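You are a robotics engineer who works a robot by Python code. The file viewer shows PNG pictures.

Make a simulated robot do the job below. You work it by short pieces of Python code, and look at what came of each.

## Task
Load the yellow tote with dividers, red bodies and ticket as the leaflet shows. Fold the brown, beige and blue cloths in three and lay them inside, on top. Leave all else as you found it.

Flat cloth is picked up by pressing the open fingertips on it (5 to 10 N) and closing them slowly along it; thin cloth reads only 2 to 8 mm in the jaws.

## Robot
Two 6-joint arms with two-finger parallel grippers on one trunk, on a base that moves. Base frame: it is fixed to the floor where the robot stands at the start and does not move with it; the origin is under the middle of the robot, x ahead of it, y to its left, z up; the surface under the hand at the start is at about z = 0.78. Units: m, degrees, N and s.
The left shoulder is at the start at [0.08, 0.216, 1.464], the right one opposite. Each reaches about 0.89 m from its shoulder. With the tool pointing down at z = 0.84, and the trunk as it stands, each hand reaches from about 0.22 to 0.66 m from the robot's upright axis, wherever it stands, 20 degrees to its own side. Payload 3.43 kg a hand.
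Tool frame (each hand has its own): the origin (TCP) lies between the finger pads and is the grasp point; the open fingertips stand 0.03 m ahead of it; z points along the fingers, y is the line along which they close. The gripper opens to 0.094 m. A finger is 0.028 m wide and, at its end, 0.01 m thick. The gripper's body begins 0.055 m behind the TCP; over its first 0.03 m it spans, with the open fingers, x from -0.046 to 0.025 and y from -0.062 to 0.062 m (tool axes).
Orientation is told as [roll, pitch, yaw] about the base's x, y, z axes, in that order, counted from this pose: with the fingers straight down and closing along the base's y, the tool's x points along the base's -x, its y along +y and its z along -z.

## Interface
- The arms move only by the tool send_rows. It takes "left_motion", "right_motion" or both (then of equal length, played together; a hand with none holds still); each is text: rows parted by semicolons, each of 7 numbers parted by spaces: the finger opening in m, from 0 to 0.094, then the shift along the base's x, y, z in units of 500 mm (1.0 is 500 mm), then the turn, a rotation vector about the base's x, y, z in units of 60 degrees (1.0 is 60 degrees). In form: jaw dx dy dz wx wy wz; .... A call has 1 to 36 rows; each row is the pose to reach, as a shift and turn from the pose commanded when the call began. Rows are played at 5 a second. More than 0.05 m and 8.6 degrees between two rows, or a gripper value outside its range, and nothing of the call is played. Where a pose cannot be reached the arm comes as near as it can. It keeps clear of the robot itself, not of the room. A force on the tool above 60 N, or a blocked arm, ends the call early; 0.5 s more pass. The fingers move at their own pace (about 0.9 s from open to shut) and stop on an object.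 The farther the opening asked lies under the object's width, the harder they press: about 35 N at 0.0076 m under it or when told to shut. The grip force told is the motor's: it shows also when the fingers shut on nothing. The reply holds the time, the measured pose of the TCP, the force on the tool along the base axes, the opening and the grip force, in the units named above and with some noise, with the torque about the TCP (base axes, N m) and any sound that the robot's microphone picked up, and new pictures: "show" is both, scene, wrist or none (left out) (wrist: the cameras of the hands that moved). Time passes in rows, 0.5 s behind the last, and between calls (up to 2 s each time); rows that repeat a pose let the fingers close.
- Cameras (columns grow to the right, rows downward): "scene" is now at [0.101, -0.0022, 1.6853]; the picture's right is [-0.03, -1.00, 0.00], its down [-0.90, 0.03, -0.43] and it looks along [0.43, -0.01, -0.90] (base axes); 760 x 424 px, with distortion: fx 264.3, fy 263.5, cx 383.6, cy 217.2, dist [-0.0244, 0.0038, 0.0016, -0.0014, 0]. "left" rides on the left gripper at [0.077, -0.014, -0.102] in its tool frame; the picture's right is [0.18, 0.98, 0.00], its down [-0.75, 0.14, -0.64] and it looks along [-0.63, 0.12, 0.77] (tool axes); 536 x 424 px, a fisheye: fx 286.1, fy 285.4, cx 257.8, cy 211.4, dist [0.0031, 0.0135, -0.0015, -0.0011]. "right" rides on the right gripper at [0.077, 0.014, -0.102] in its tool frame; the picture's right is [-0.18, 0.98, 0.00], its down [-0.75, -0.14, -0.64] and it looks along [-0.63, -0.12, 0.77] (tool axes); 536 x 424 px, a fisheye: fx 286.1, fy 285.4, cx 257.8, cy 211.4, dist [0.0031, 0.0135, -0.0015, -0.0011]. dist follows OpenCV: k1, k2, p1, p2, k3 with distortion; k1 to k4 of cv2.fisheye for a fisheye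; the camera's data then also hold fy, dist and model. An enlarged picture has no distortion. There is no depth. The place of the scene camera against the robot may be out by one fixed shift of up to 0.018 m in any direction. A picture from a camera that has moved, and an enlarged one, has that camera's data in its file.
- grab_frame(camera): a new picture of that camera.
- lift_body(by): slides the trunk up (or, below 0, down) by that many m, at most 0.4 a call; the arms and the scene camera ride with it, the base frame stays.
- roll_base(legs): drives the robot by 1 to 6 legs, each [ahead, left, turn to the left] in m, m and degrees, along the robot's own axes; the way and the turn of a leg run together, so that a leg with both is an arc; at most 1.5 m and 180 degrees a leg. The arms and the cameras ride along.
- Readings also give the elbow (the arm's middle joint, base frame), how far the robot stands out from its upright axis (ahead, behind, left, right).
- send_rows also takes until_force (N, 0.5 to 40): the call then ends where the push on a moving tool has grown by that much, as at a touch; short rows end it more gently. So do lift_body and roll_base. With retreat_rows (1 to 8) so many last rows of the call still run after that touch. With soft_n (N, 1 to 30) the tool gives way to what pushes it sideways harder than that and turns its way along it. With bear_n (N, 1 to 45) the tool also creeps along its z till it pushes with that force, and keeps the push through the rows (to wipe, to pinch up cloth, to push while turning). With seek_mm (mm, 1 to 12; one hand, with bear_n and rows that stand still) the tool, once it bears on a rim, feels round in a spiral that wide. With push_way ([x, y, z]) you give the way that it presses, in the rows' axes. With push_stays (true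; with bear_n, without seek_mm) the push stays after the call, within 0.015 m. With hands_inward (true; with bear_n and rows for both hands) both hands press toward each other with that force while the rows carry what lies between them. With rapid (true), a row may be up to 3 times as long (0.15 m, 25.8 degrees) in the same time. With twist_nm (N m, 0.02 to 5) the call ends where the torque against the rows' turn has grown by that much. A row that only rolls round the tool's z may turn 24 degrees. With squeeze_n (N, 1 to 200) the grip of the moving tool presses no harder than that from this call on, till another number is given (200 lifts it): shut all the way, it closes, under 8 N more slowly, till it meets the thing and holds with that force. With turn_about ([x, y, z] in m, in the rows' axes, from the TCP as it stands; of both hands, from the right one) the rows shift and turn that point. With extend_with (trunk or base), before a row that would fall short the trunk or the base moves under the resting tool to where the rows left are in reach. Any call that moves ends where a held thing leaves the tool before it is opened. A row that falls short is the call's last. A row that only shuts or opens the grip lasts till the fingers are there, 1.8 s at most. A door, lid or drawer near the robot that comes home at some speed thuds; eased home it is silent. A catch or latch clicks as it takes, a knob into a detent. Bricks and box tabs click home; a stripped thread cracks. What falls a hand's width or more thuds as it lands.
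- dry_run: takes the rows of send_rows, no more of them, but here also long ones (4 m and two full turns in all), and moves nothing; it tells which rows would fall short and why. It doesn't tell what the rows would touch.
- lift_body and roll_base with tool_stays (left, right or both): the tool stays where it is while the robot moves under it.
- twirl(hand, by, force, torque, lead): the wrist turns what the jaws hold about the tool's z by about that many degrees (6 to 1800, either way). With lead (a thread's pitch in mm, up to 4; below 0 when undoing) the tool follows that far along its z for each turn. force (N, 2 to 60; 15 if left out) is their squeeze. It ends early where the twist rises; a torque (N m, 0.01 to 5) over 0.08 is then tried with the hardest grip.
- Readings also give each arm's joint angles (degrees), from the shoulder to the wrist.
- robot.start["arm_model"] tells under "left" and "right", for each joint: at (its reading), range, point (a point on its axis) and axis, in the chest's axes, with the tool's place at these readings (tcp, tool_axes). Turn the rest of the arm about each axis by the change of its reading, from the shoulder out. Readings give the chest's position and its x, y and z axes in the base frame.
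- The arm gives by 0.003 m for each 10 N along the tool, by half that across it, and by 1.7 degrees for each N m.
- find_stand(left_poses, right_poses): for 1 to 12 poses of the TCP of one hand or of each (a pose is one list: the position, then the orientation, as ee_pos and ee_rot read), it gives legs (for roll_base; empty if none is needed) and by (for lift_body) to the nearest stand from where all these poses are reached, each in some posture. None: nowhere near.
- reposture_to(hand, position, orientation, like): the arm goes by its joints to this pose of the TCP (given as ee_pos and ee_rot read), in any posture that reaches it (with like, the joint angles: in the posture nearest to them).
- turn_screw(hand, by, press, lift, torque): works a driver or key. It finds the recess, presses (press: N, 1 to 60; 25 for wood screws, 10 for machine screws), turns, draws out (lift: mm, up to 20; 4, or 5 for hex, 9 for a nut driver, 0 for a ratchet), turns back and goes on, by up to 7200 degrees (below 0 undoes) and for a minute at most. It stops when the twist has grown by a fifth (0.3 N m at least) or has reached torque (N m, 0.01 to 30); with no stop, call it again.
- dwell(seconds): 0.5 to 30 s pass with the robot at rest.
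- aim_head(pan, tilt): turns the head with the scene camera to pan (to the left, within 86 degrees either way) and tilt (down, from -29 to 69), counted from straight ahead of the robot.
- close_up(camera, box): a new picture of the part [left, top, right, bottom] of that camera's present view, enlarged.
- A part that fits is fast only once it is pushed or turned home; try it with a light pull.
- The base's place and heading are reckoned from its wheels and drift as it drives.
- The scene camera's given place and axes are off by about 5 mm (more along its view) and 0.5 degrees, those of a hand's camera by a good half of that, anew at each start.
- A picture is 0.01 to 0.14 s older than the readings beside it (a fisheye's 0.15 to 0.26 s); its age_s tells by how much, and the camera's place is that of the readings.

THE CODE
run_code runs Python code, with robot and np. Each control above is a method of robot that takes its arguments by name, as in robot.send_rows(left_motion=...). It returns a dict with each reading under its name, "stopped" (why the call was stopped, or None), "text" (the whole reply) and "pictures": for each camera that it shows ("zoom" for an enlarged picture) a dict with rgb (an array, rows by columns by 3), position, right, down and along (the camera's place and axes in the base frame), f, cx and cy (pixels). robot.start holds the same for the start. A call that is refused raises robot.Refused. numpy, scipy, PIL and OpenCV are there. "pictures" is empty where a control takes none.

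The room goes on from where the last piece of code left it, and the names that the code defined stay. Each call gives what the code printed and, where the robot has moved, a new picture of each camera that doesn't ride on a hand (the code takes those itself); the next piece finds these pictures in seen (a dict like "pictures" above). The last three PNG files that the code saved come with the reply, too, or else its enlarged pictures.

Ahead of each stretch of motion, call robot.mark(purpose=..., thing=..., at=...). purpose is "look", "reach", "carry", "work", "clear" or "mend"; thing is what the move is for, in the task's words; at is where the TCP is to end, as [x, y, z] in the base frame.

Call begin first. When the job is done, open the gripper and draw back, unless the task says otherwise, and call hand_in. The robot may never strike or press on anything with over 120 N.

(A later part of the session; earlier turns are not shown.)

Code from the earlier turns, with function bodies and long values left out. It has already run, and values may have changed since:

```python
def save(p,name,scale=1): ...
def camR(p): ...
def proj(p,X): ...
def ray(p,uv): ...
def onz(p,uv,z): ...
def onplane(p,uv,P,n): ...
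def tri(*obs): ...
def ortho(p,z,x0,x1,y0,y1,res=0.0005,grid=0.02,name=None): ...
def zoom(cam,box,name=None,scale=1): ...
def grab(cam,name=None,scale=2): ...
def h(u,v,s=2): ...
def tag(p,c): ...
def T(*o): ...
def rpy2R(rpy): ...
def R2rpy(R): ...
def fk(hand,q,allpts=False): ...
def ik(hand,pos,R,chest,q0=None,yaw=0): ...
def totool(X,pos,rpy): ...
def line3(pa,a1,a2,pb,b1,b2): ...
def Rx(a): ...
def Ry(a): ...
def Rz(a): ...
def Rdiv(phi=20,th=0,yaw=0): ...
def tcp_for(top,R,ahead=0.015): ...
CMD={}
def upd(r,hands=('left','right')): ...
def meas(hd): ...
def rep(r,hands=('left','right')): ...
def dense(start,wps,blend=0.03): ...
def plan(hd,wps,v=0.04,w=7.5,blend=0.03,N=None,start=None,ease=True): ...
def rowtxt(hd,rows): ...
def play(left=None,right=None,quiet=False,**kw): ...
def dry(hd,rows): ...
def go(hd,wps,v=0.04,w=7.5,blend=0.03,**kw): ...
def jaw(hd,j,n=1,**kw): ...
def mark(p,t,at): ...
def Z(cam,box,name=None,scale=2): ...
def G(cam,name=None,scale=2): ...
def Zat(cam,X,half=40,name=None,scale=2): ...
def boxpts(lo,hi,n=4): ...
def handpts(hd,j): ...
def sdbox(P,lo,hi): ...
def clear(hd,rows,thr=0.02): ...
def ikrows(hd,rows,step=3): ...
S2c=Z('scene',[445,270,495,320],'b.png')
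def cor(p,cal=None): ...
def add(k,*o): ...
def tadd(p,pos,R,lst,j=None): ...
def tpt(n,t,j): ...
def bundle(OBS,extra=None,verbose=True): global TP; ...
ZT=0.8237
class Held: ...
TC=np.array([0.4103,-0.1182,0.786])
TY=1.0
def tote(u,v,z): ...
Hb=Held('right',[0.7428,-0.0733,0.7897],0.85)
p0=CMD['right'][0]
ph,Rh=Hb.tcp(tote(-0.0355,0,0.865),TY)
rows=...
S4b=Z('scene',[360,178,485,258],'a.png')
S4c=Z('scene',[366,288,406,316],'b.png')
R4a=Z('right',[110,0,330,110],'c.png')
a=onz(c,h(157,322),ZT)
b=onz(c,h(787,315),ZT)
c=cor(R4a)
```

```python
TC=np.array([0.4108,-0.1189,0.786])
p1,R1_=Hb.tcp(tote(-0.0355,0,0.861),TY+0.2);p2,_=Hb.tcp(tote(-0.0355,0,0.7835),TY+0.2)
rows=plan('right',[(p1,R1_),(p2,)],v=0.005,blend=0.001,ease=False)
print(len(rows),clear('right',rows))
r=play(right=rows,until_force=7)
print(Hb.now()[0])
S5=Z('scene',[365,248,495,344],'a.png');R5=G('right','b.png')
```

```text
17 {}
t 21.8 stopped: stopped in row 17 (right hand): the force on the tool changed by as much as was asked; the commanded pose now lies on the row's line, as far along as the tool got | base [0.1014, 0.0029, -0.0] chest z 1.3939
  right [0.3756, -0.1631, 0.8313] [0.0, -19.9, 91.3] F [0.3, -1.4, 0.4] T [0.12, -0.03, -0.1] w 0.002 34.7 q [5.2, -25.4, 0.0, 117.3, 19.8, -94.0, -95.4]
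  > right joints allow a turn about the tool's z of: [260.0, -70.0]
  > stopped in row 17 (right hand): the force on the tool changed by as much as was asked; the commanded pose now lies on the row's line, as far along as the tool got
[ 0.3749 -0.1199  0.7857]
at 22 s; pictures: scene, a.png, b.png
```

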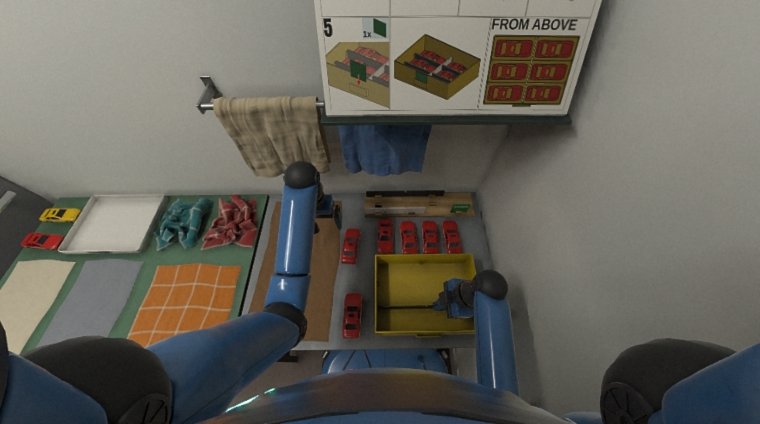

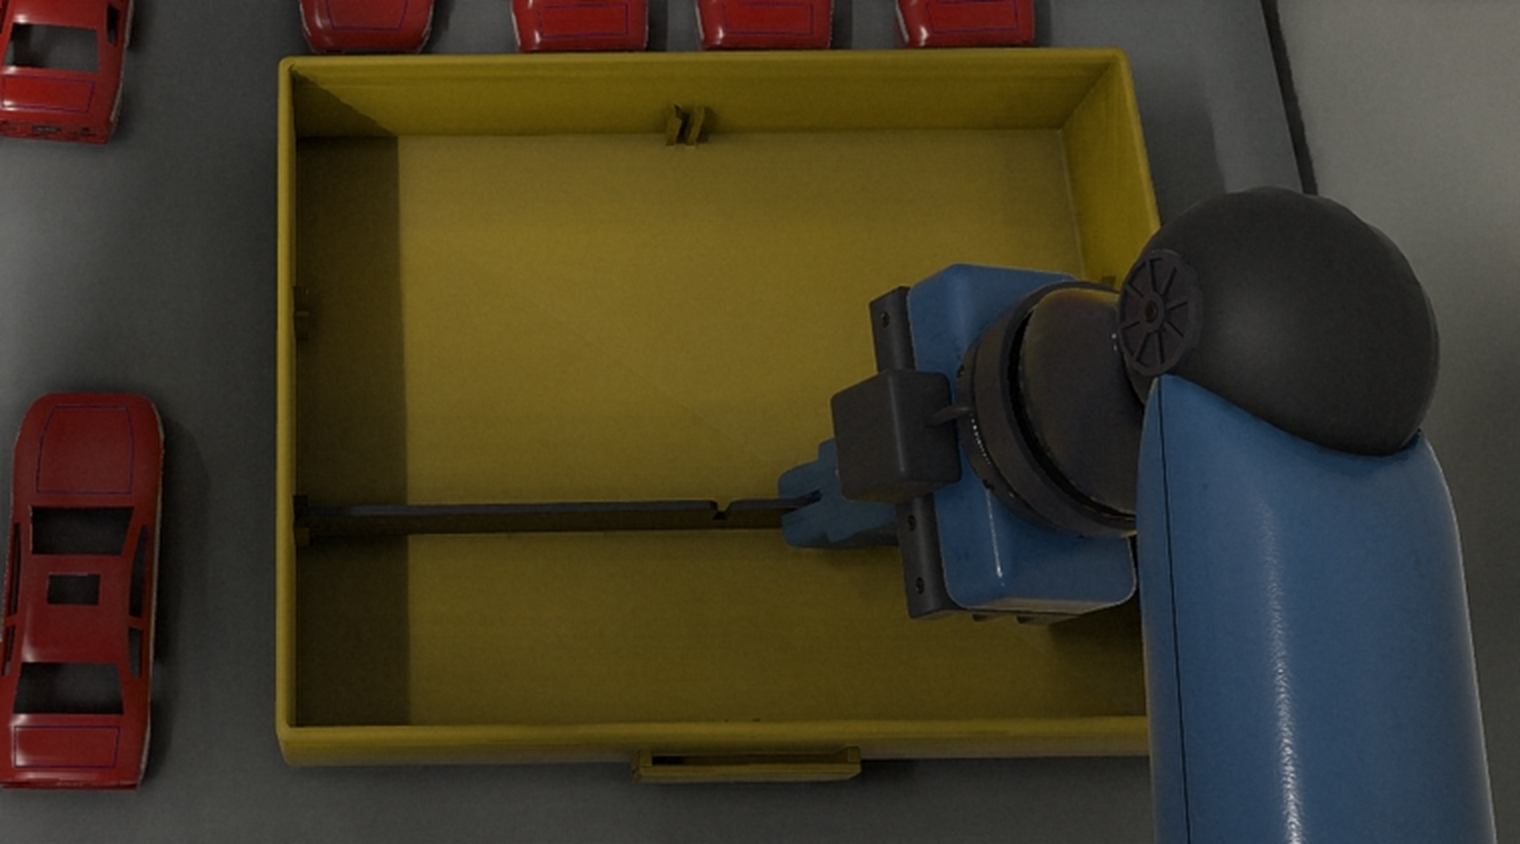

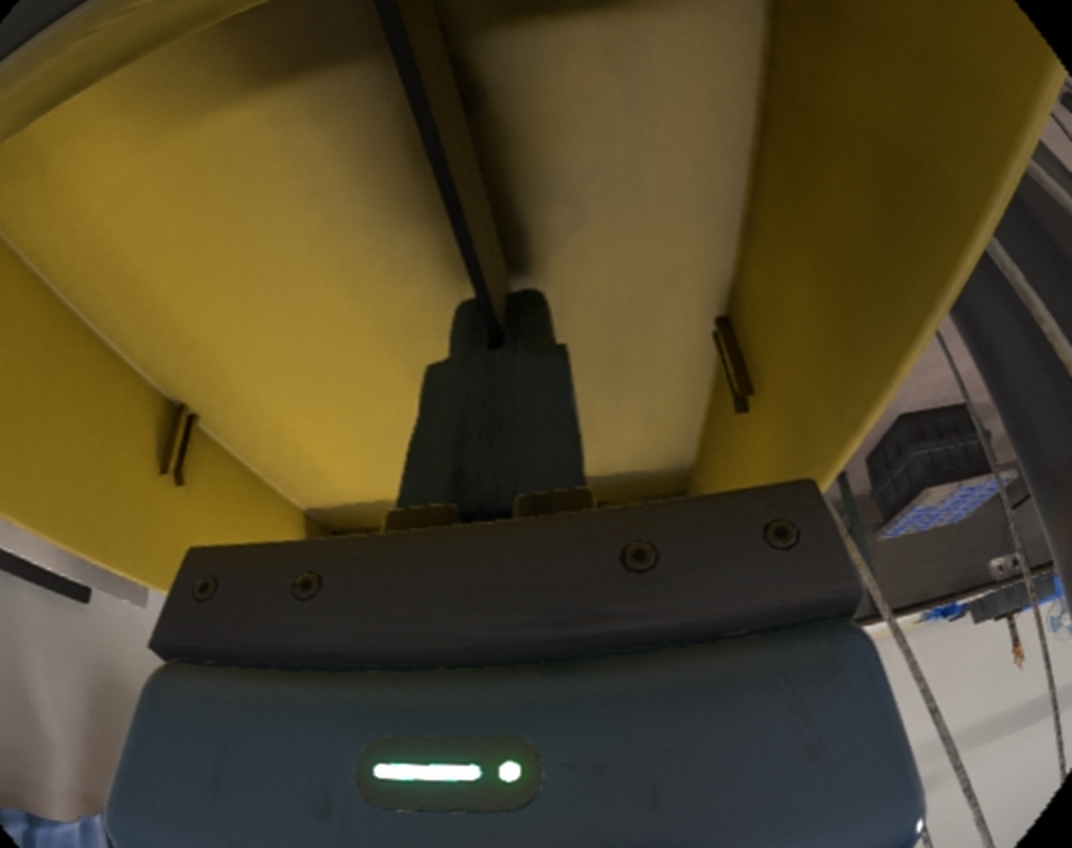

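```python
Rd2=Rdiv(20,13,0.9)
up2=Rz(0.9)@Ry(-13)@[0,0,1.]
piv=np.array([0.7790,-0.112,0.7955]);top2=piv+up2*(ZT-0.7955)
gb2=tcp_for(top2,Rd2,0.013);hov=gb2-Rd2[:,2]*0.032
p0,R0_,_=CMD['right']
mark('clear','dividers',p0+[0,0,0.075])
r=jaw('right',0.022,quiet=True)
rows=plan('right',[(p0+[0,-0.008,0.03],None,0.024),(p0+[0.03,-0.005,0.078],None,0.028),([0.56,-0.15,0.905],),([0.70,-0.135,0.872],Rd2),(hov,)],v=[0.025,0.04,0.045,0.045,0.03])
r2=plan('right',[(gb2,)],start=rows[-1],v=0.012)
print(top2,len(rows),clear('right',rows+r2),ikrows('right',rows+r2))
mark('reach','dividers',gb2)
r=play(right=rows)
R6=Z('right',[60,0,330,260],'a.png');S6=Z('scene',[365,248,495,344],'b.png');S6b=Z('scene',[380,150,485,230],'c.png')
```

```text
[ 0.7727 -0.1121  0.823 ] 13 {('fing', 'tF'): (0.0128, 5), ('body', 'towelB'): (0.0142, 11), ('fing', 'wall'): (0.0089, 16), ('body', 'wall'): (0.0082, 16)} ([np.float64(0.0), np.float64(0.0), np.float64(0.0), np.float64(0.0), np.float64(0.0), np.float64(0.0), np.float64(0.0)], array([ -3.,  36.,   0.,  42.,  21., -66., -97.]))
t 25.8 stopped: None | base [0.1014, 0.0029, -0.0] chest z 1.3939
  right [0.7635, -0.1273, 0.8646] [-13.5, -19.4, 95.4] F [-2.0, 0.0, -3.4] T [0.14, -0.36, -0.11] w 0.0281 0.1 q [-1.8, 32.6, 0.0, 54.1, 20.5, -74.5, -94.6]
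  > right joints allow a turn about the tool's z of: [260.0, -70.0]
at 26 s; pictures: scene, a.png, b.png, c.png
```

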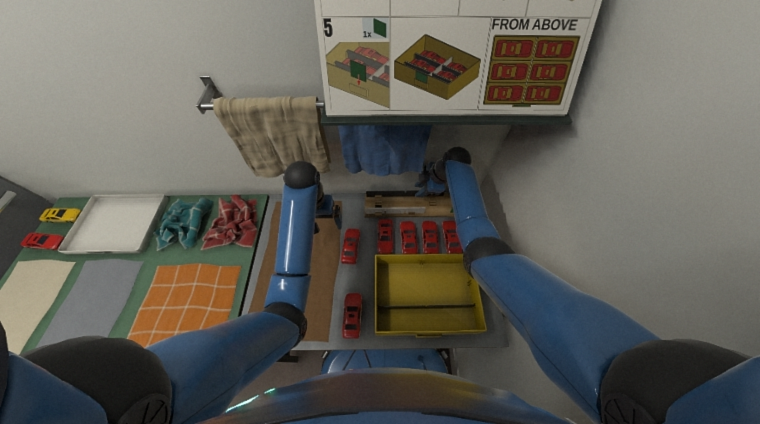

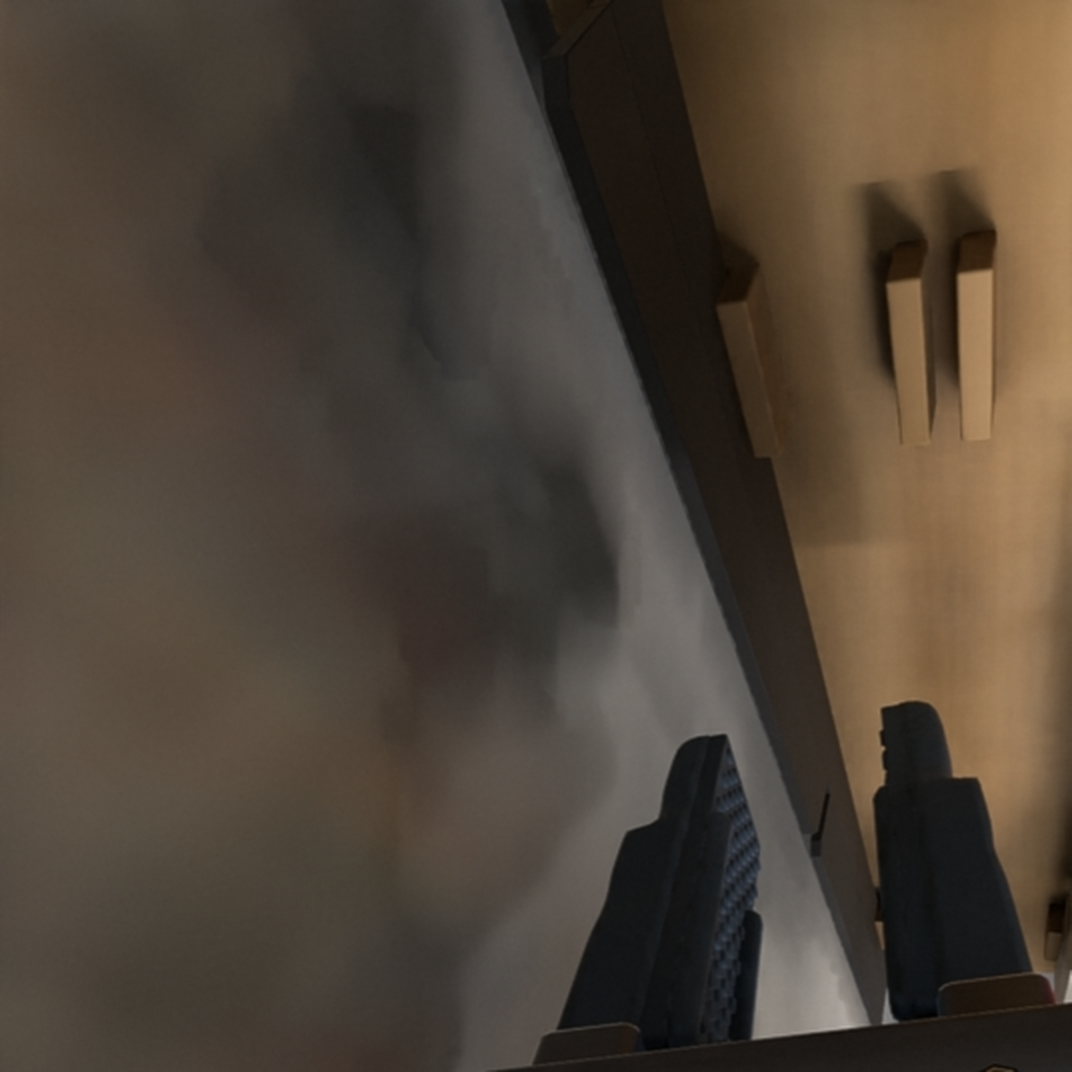

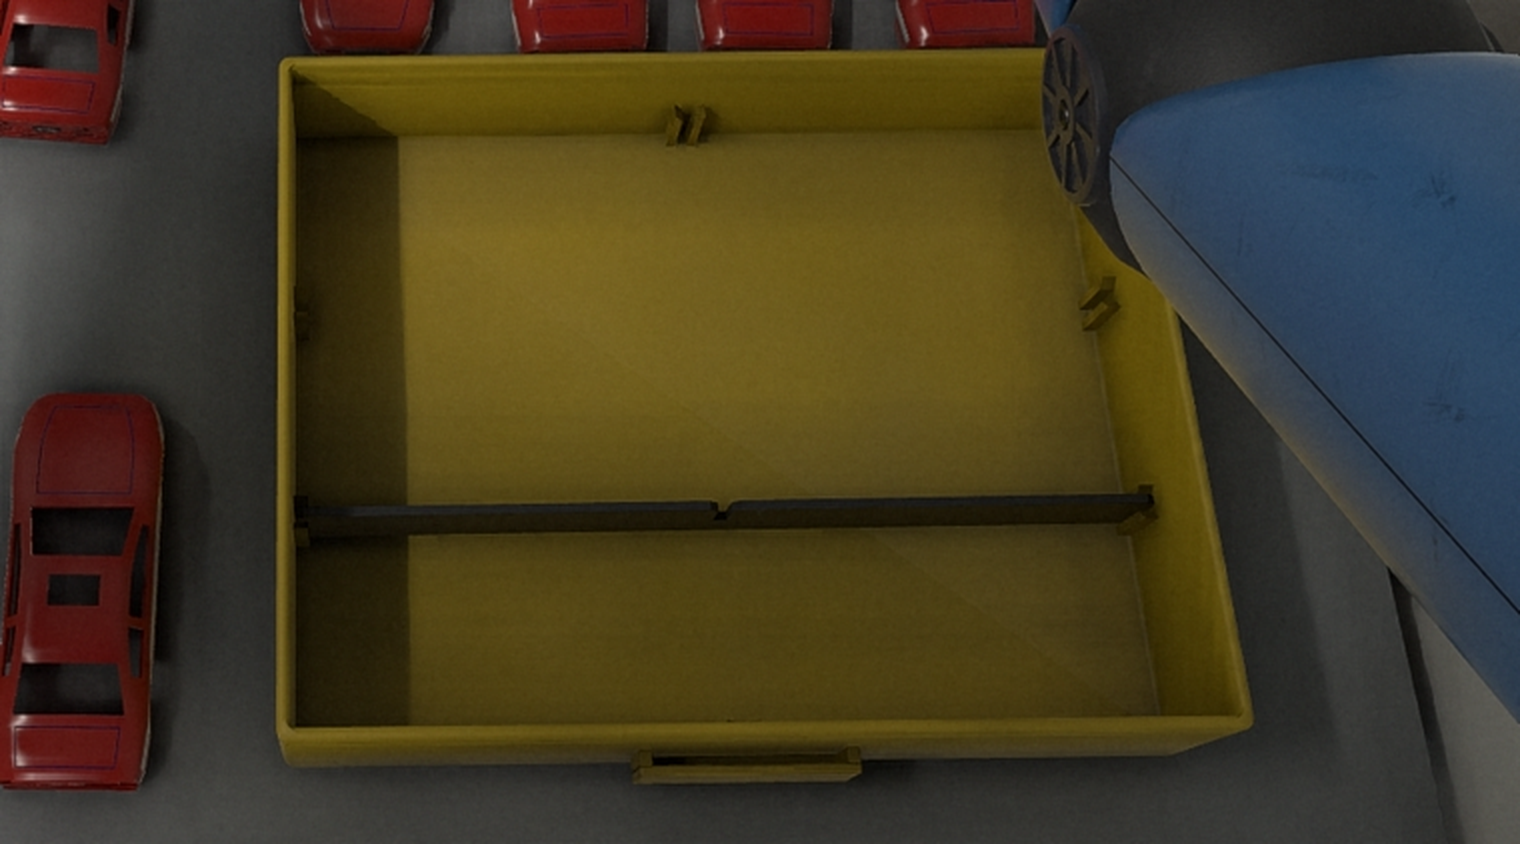

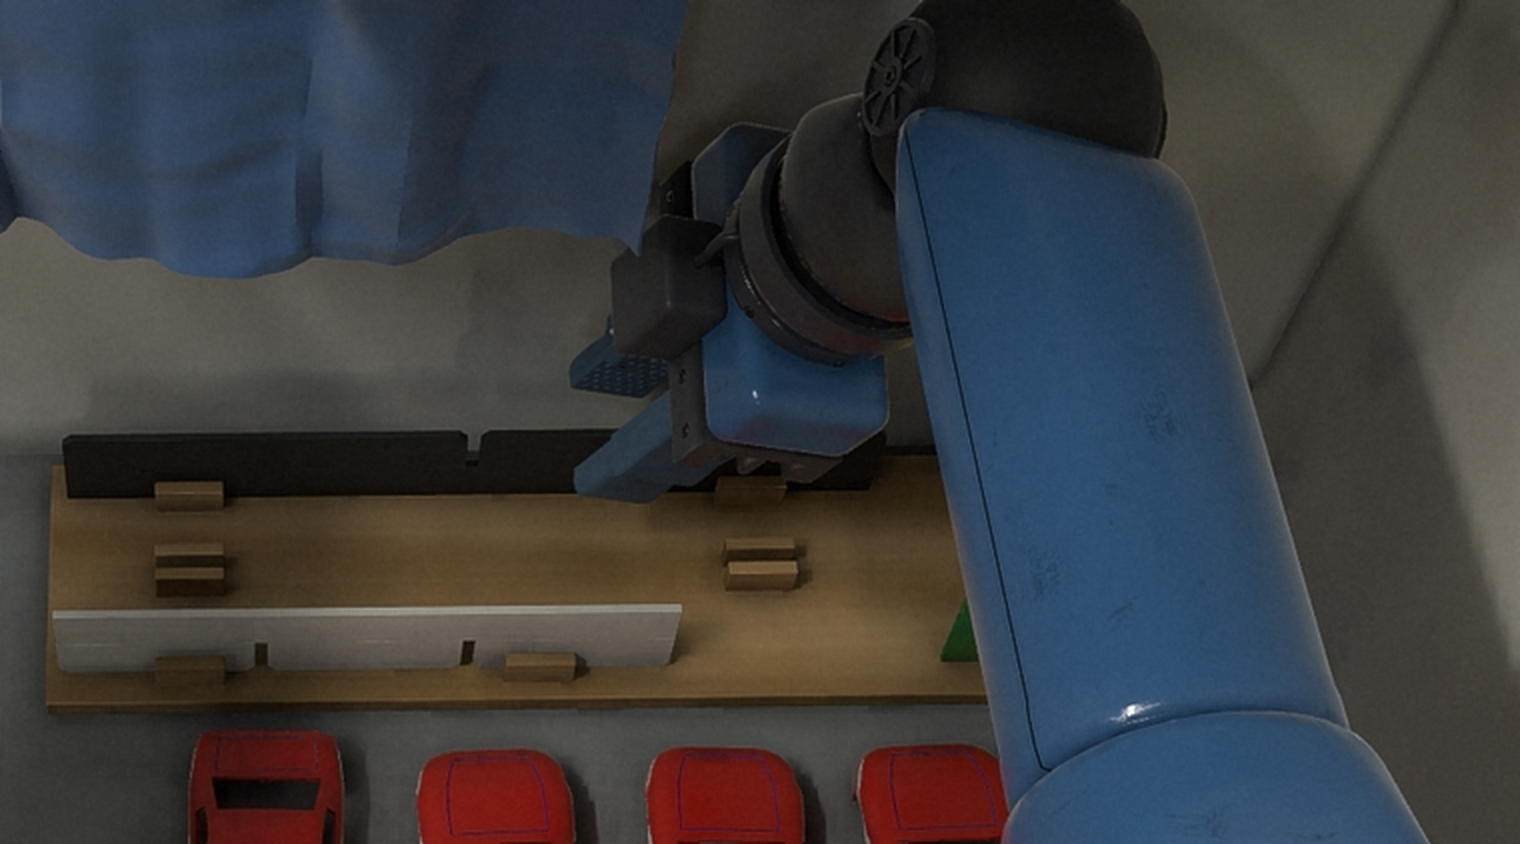

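```python
c=cor(R6);print([onz(c,h(*uv),0.801) for uv in [(887,283),(921,279),(958,272),(993,268),(716,305),(746,301)]],[onz(c,h(*uv),ZT) for uv in [(558,111),(817,850)]])
Rd2=Rdiv(20,11,0.9)
top2=np.array([0.7745,-0.112,0.8233]);gb2=tcp_for(top2,Rd2,0.0155)
rows=plan('right',[(gb2-Rd2[:,2]*0.02,Rd2,0.026),(gb2,)],v=0.006,ease=False)
print(clear('right',rows))
r=play(right=rows,until_force=7)
if not r['stopped']: r=jaw('right',0.0,squeeze_n=14)
R7=Z('right',[60,0,330,260],'a.png');S7b=Z('scene',[360,178,485,258],'b.png')
```

```text
[array([ 0.7533, -0.1838,  0.801 ]), array([ 0.7485, -0.1839,  0.801 ]), array([ 0.7433, -0.1843,  0.801 ]), array([ 0.7386, -0.1843,  0.801 ]), array([ 0.7792, -0.1833,  0.801 ]), array([ 0.7745, -0.1834,  0.801 ])] [array([ 0.7831, -0.2121,  0.8237]), array([ 0.7798, -0.0662,  0.8237])]
{('fing', 'wall'): (0.0083, 5), ('body', 'wall'): (0.0046, 5), ('body', 'towelB'): (0.017, 0)}
t 27.4 stopped: None | base [0.1014, 0.0029, -0.0] chest z 1.3939
  right [0.7717, -0.1169, 0.8373] [-11.5, -19.6, 94.7] F [-1.4, -1.0, -1.0] T [0.17, -0.22, 0.0] w 0.025 0.0 q [-2.8, 38.5, 0.0, 38.7, 21.3, -67.1, -96.5]
  > right joints allow a turn about the tool's z of: [260.0, -70.0]
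t 29.2 stopped: None | base [0.1014, 0.0029, -0.0] chest z 1.3939
  right [0.7718, -0.1169, 0.8376] [-11.3, -19.6, 94.7] F [-1.7, -0.7, -2.1] T [0.16, -0.14, -0.11] w 0.0022 34.5 q [-2.8, 38.6, 0.0, 38.5, 21.3, -67.2, -96.5]
  > right joints allow a turn about the tool's z of: [260.0, -70.0]
at 29 s; pictures: scene, a.png, b.png
```

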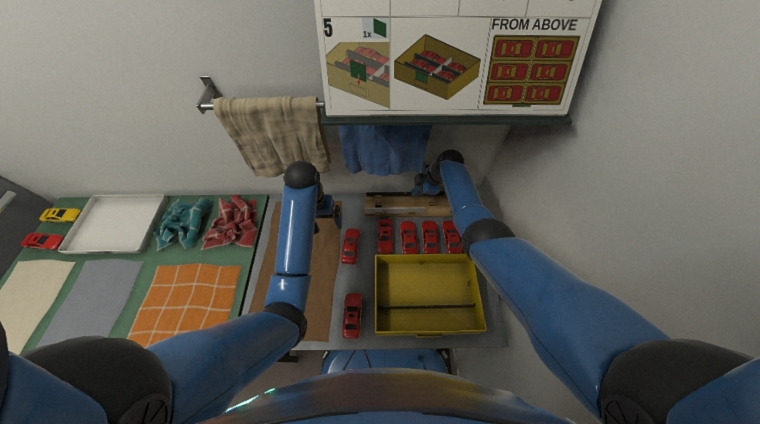

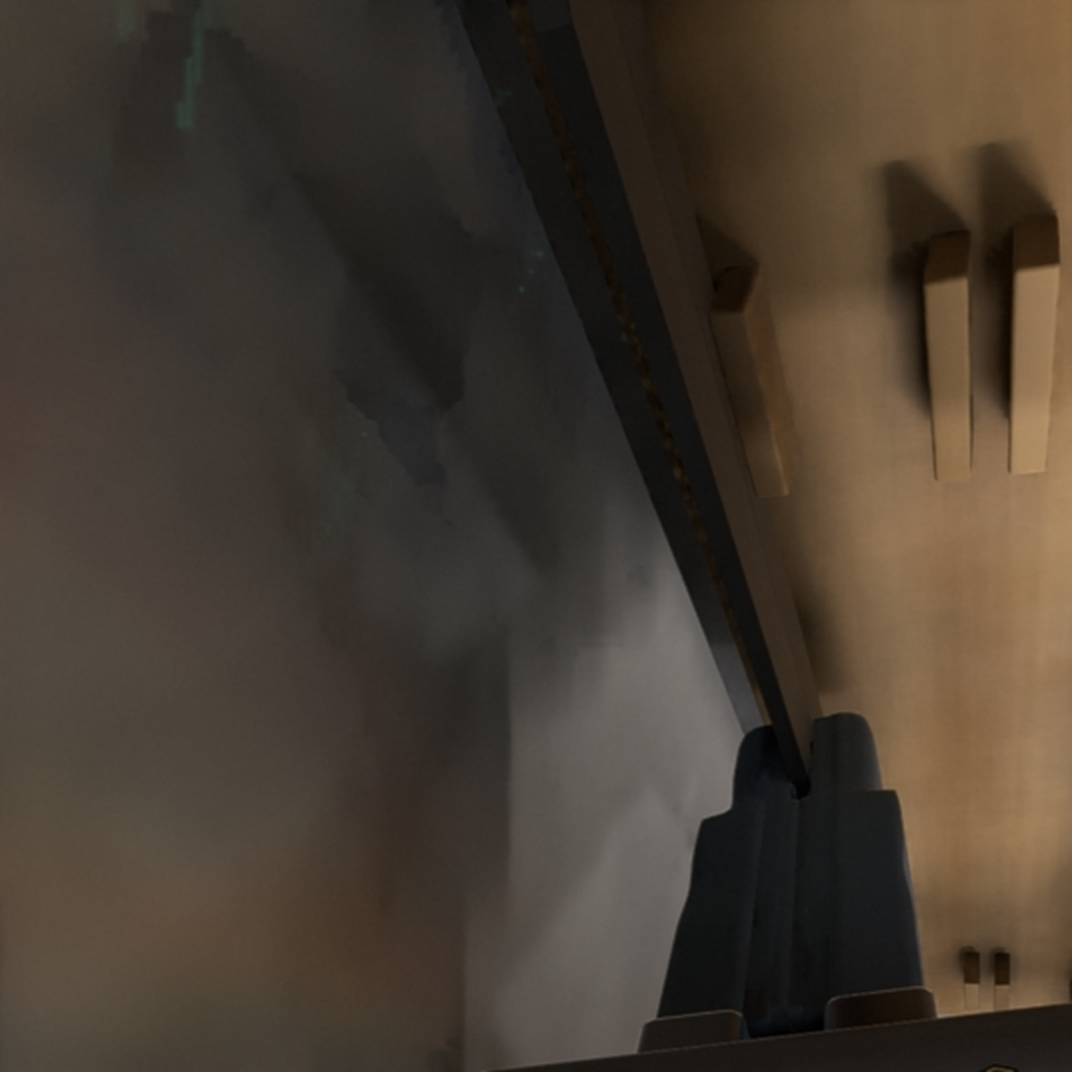

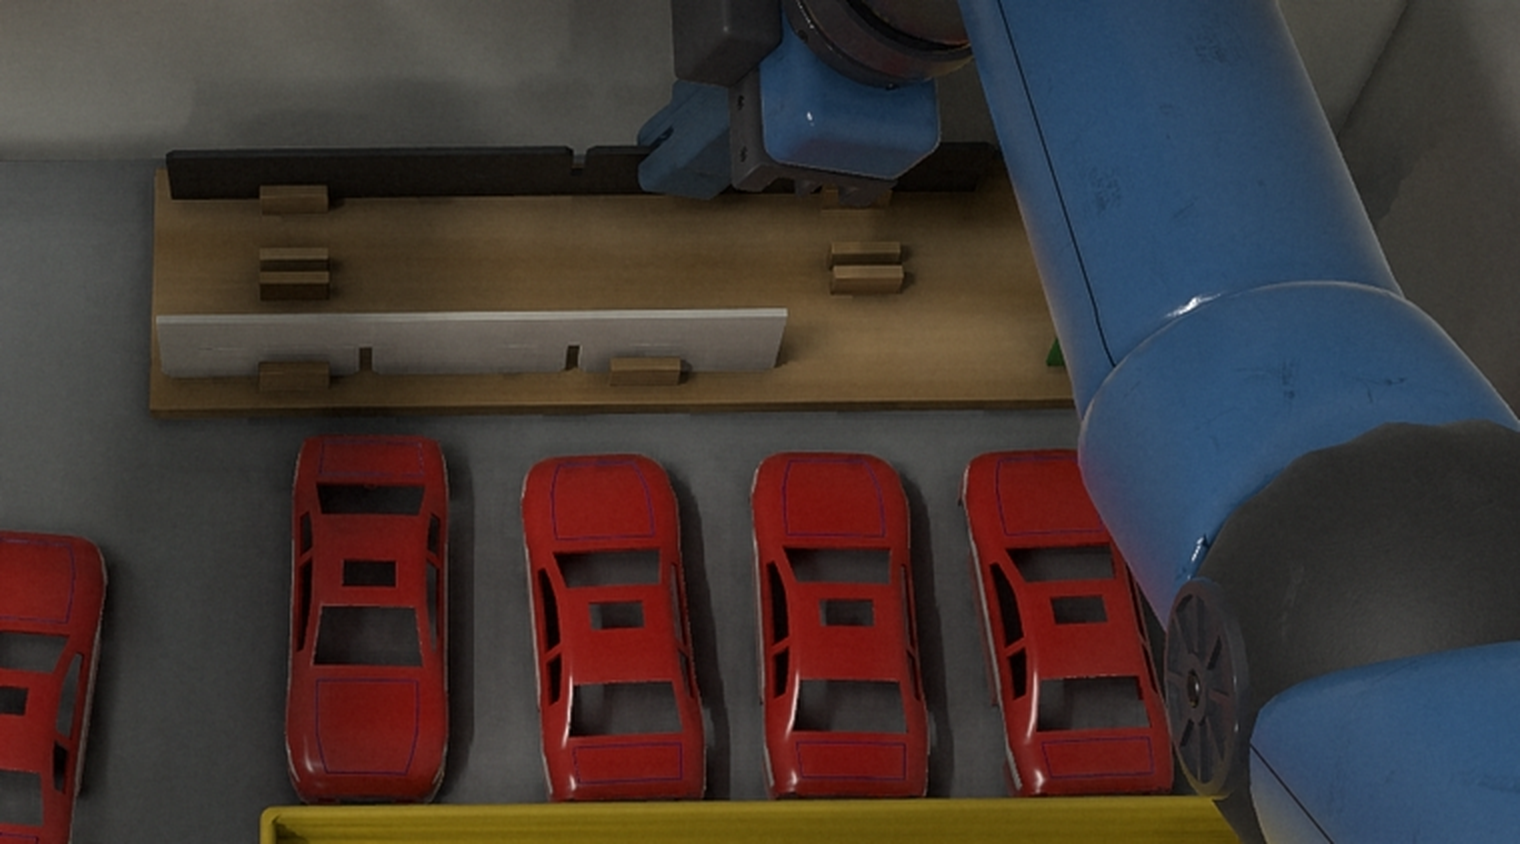

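```python
Hb2=Held('right',[0,0,0],0)
p,R=meas('right');Rp=R@Rdiv(20,0,0).T
topm=p+R[:,2]*0.0155
B=topm+Rp@[0,-0.0728-topm[1],-0.0338];B[1]=-0.0728
Hb2.p=R.T@(B-p);Hb2.R=R.T@Rp;print(B)
p0=CMD['right'][0];up2=Rp[:,2]
ph,Rh=Hb2.tcp(tote(0.0355,0,0.865),TY+0.15)
mark('carry','dividers',Hb2.tcp(tote(0.0355,0,0.786),TY)[0])
r=go('right',[(p0+up2*0.018,)],v=0.006)
S8b=Z('scene',[360,178,485,258],'b.png')
```

```text
[ 0.7801 -0.0728  0.79  ]
t 30.5 stopped: None | base [0.1013, 0.0029, -0.0] chest z 1.3939
  right [0.7685, -0.1169, 0.855] [-11.8, -19.5, 94.8] F [-0.2, 0.3, -3.9] T [0.11, -0.16, -0.24] w 0.0023 15.4 q [-2.9, 35.7, 0.0, 47.0, 20.6, -72.0, -94.5]
  > right joints allow a turn about the tool's z of: [260.0, -70.0]
at 31 s; pictures: scene, b.png
```

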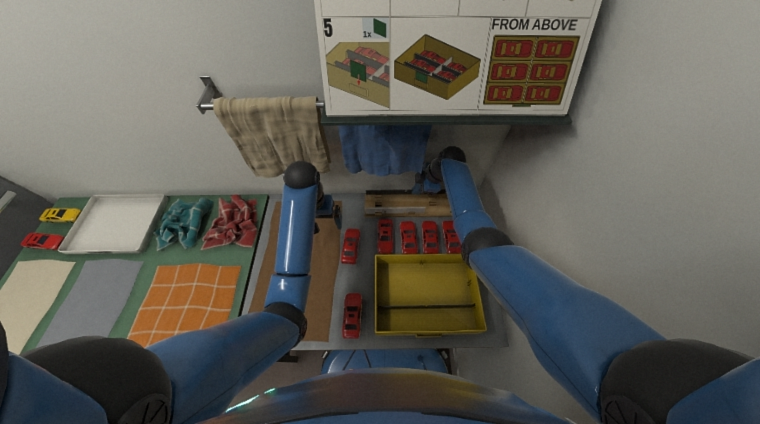

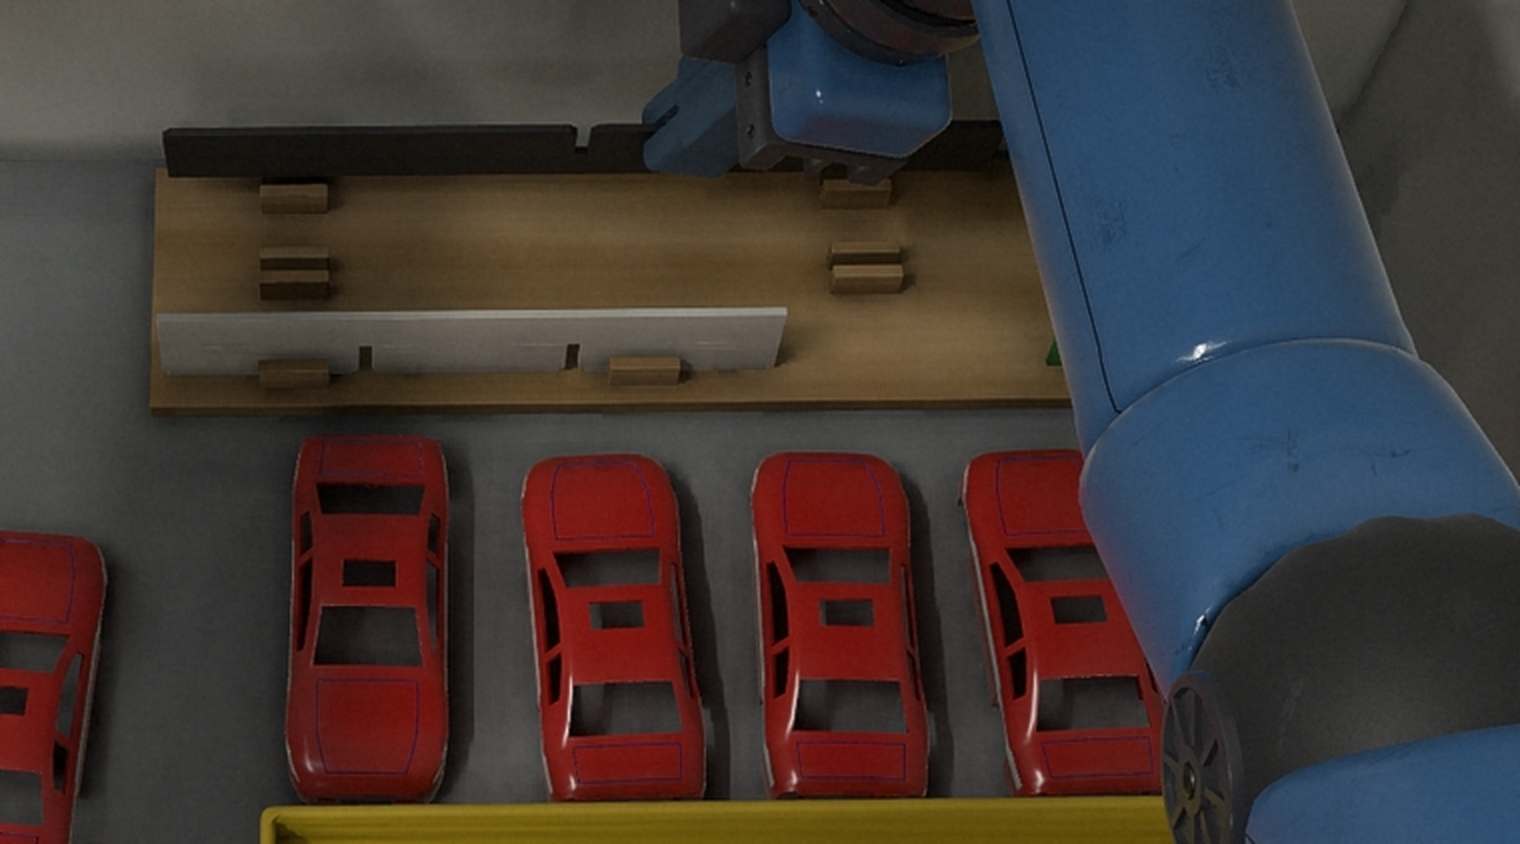

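```python
p0=CMD['right'][0]
rows=plan('right',[(p0+[-0.022,-0.006,0.027],),(p0+[-0.095,-0.02,0.038],),(np.array([0.575,ph[1],ph[2]+0.01]),Rh),(ph+[0.02,0,0.008],),(ph,)],v=[0.02,0.035,0.045,0.045,0.03],blend=0.02)
print(len(rows),clear('right',rows),ikrows('right',rows))
print([ (np.round((p+R@Hb2.p)[[0,2]],3).tolist()) for p,R,j in rows])
r=play(right=rows,squeeze_n=30)
print(Hb2.now())
S9=Z('scene',[365,248,495,344],'a.png');S9c=Z('scene',[366,262,406,290],'b.png');R9=Z('right',[110,0,330,110],'c.png')
```

```text
11 {('body', 'wall'): (0.0145, 0), ('body', 'towelB'): (0.0042, 1), ('wrist', 'towelB'): (0.0177, 1)} ([np.float64(0.0), np.float64(0.0), np.float64(0.0), np.float64(0.0), np.float64(0.0)], array([   4.,  -13.,    0.,  123.,   21., -110.,  -87.]))
[[0.77, 0.816], [0.758, 0.83], [0.73, 0.839], [0.697, 0.844], [0.658, 0.852], [0.615, 0.864], [0.57, 0.874], [0.527, 0.874], [0.484, 0.873], [0.456, 0.869], [0.446, 0.865]]
t 33.1 stopped: None | base [0.1014, 0.0029, -0.0] chest z 1.3939
  right [0.4466, -0.1619, 0.9139] [-0.3, -19.8, 91.0] F [2.0, 0.5, -1.1] T [-0.03, 0.21, 0.22] w 0.002 34.5 q [3.5, -12.9, 0.0, 123.0, 21.1, -110.1, -87.1]
  > right joints allow a turn about the tool's z of: [260.0, -80.0]
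(array([ 0.4462, -0.1181,  0.8654]), array([[ 0.9999, -0.0157, -0.005 ],
       [ 0.0157,  0.9999,  0.0034],
       [ 0.0049, -0.0035,  1.    ]]))
at 33 s; pictures: scene, a.png, b.png, c.png
```

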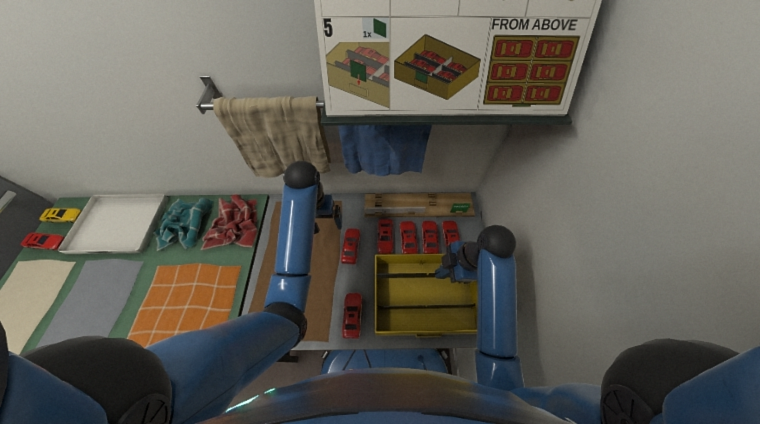

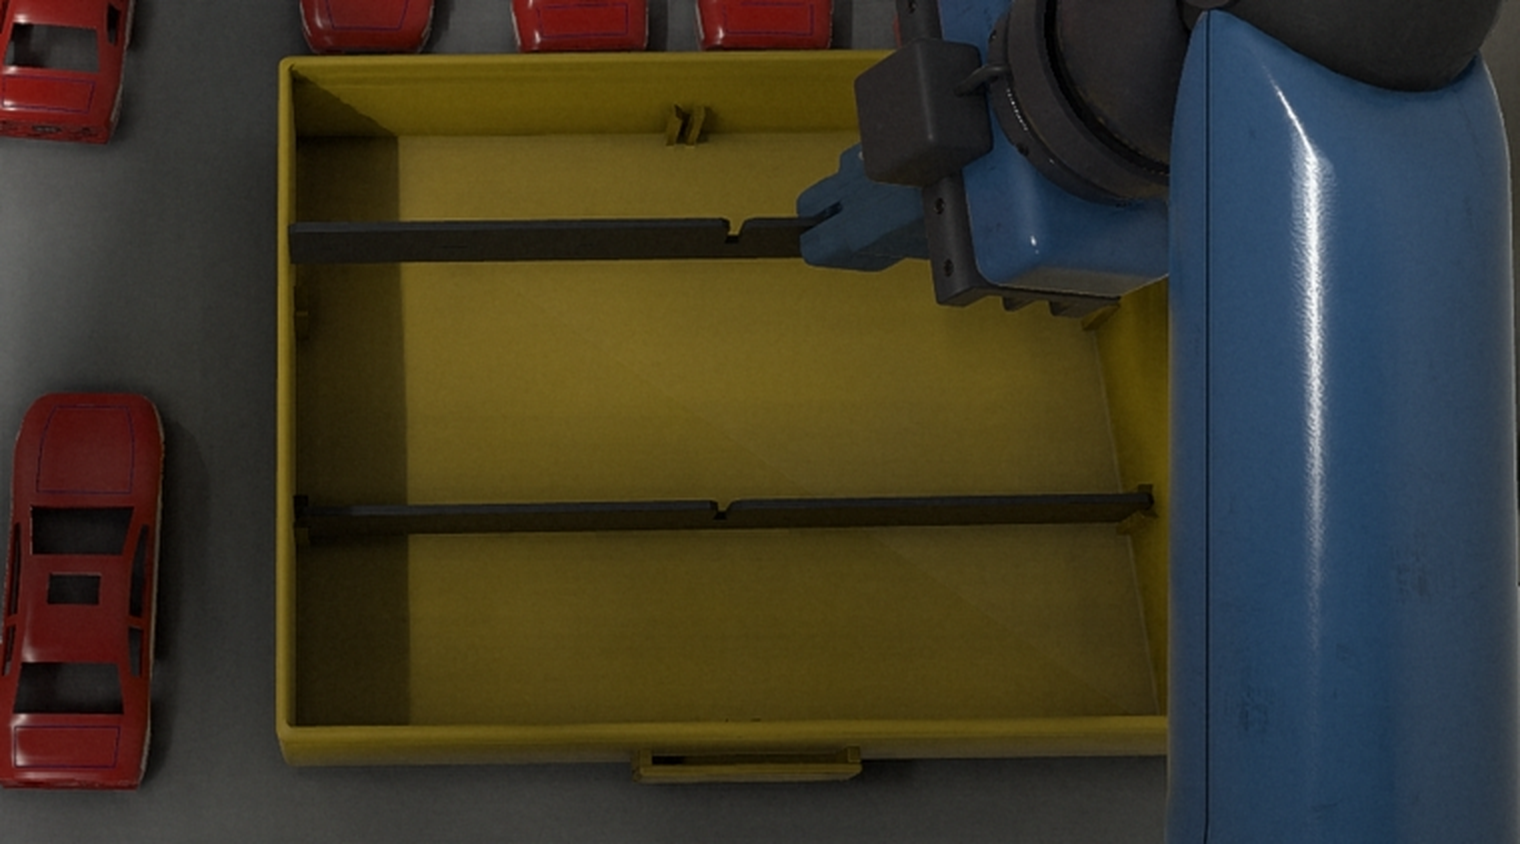

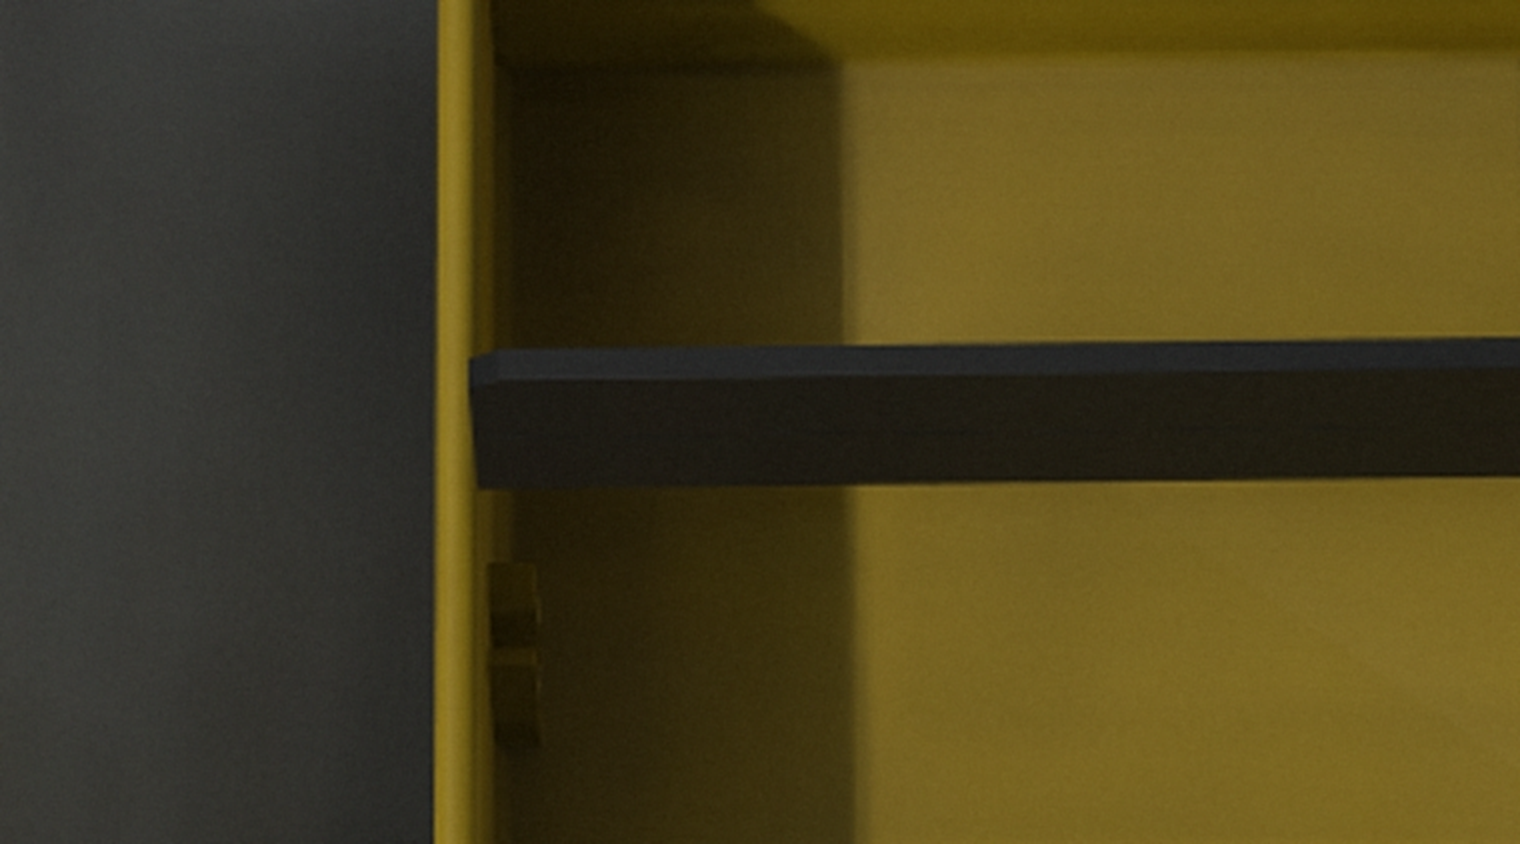

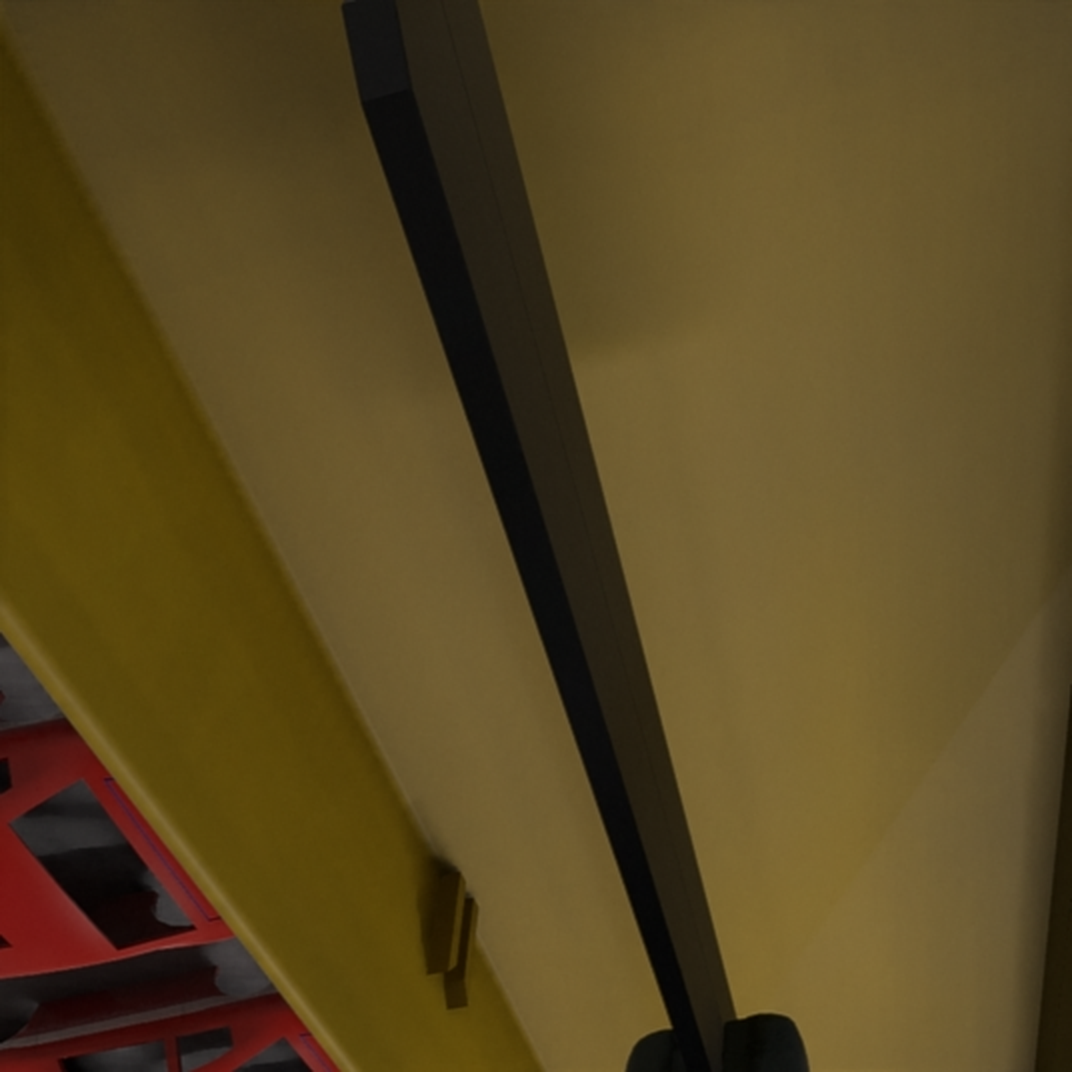

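```python
c=cor(S9c)
e=onz(c,h(498,365),0.8994);g=np.mean([onz(c,h(*uv),0.816) for uv in [(512,563),(512,664)]],0);print(e,g,onz(c,h(479,489),0.8654),onz(c,h(476,489),0.8575))
er=np.mean([onz(cor(R9),h(*uv),0.8994) for uv in [(363,102),(411,90)]],0);print(er)
dx=np.clip(((g[0]-e[0])+(0.4483-er[0]))/2,-0.002,0.002);print(dx)
p1,R1_=Hb2.tcp(tote(0.0355,-0.0007,0.861)+[dx,0,0],TY+0.2);p2,_=Hb2.tcp(tote(0.0355,-0.0007,0.7835)+[dx,0,0],TY+0.2)
rows=plan('right',[(p1,R1_),(p2,)],v=0.005,blend=0.001,ease=False)
r=play(right=rows,until_force=7)
print(Hb2.now()[0])
S10=Z('scene',[365,248,495,344],'a.png');S10b=Z('scene',[360,178,485,258],'b.png')
```

```text
[0.4439 0.0232 0.8994] [0.4438 0.0238 0.816 ] [0.4421 0.0258 0.8654] [0.4445 0.0264 0.8575]
[ 0.4482 -0.2579  0.8994]
3.120202710429898e-05
t 36.8 stopped: None | base [0.1014, 0.0029, -0.0] chest z 1.3941
  right [0.4473, -0.1627, 0.8336] [-0.3, -19.9, 91.1] F [-0.3, -3.0, 3.0] T [0.81, -0.03, -0.08] w 0.002 34.8 q [3.8, -14.0, 0.0, 109.4, 20.0, -96.4, -92.7]
  > right joints allow a turn about the tool's z of: [260.0, -80.0]
[ 0.4468 -0.1188  0.7852]
at 37 s; pictures: scene, a.png, b.png
```

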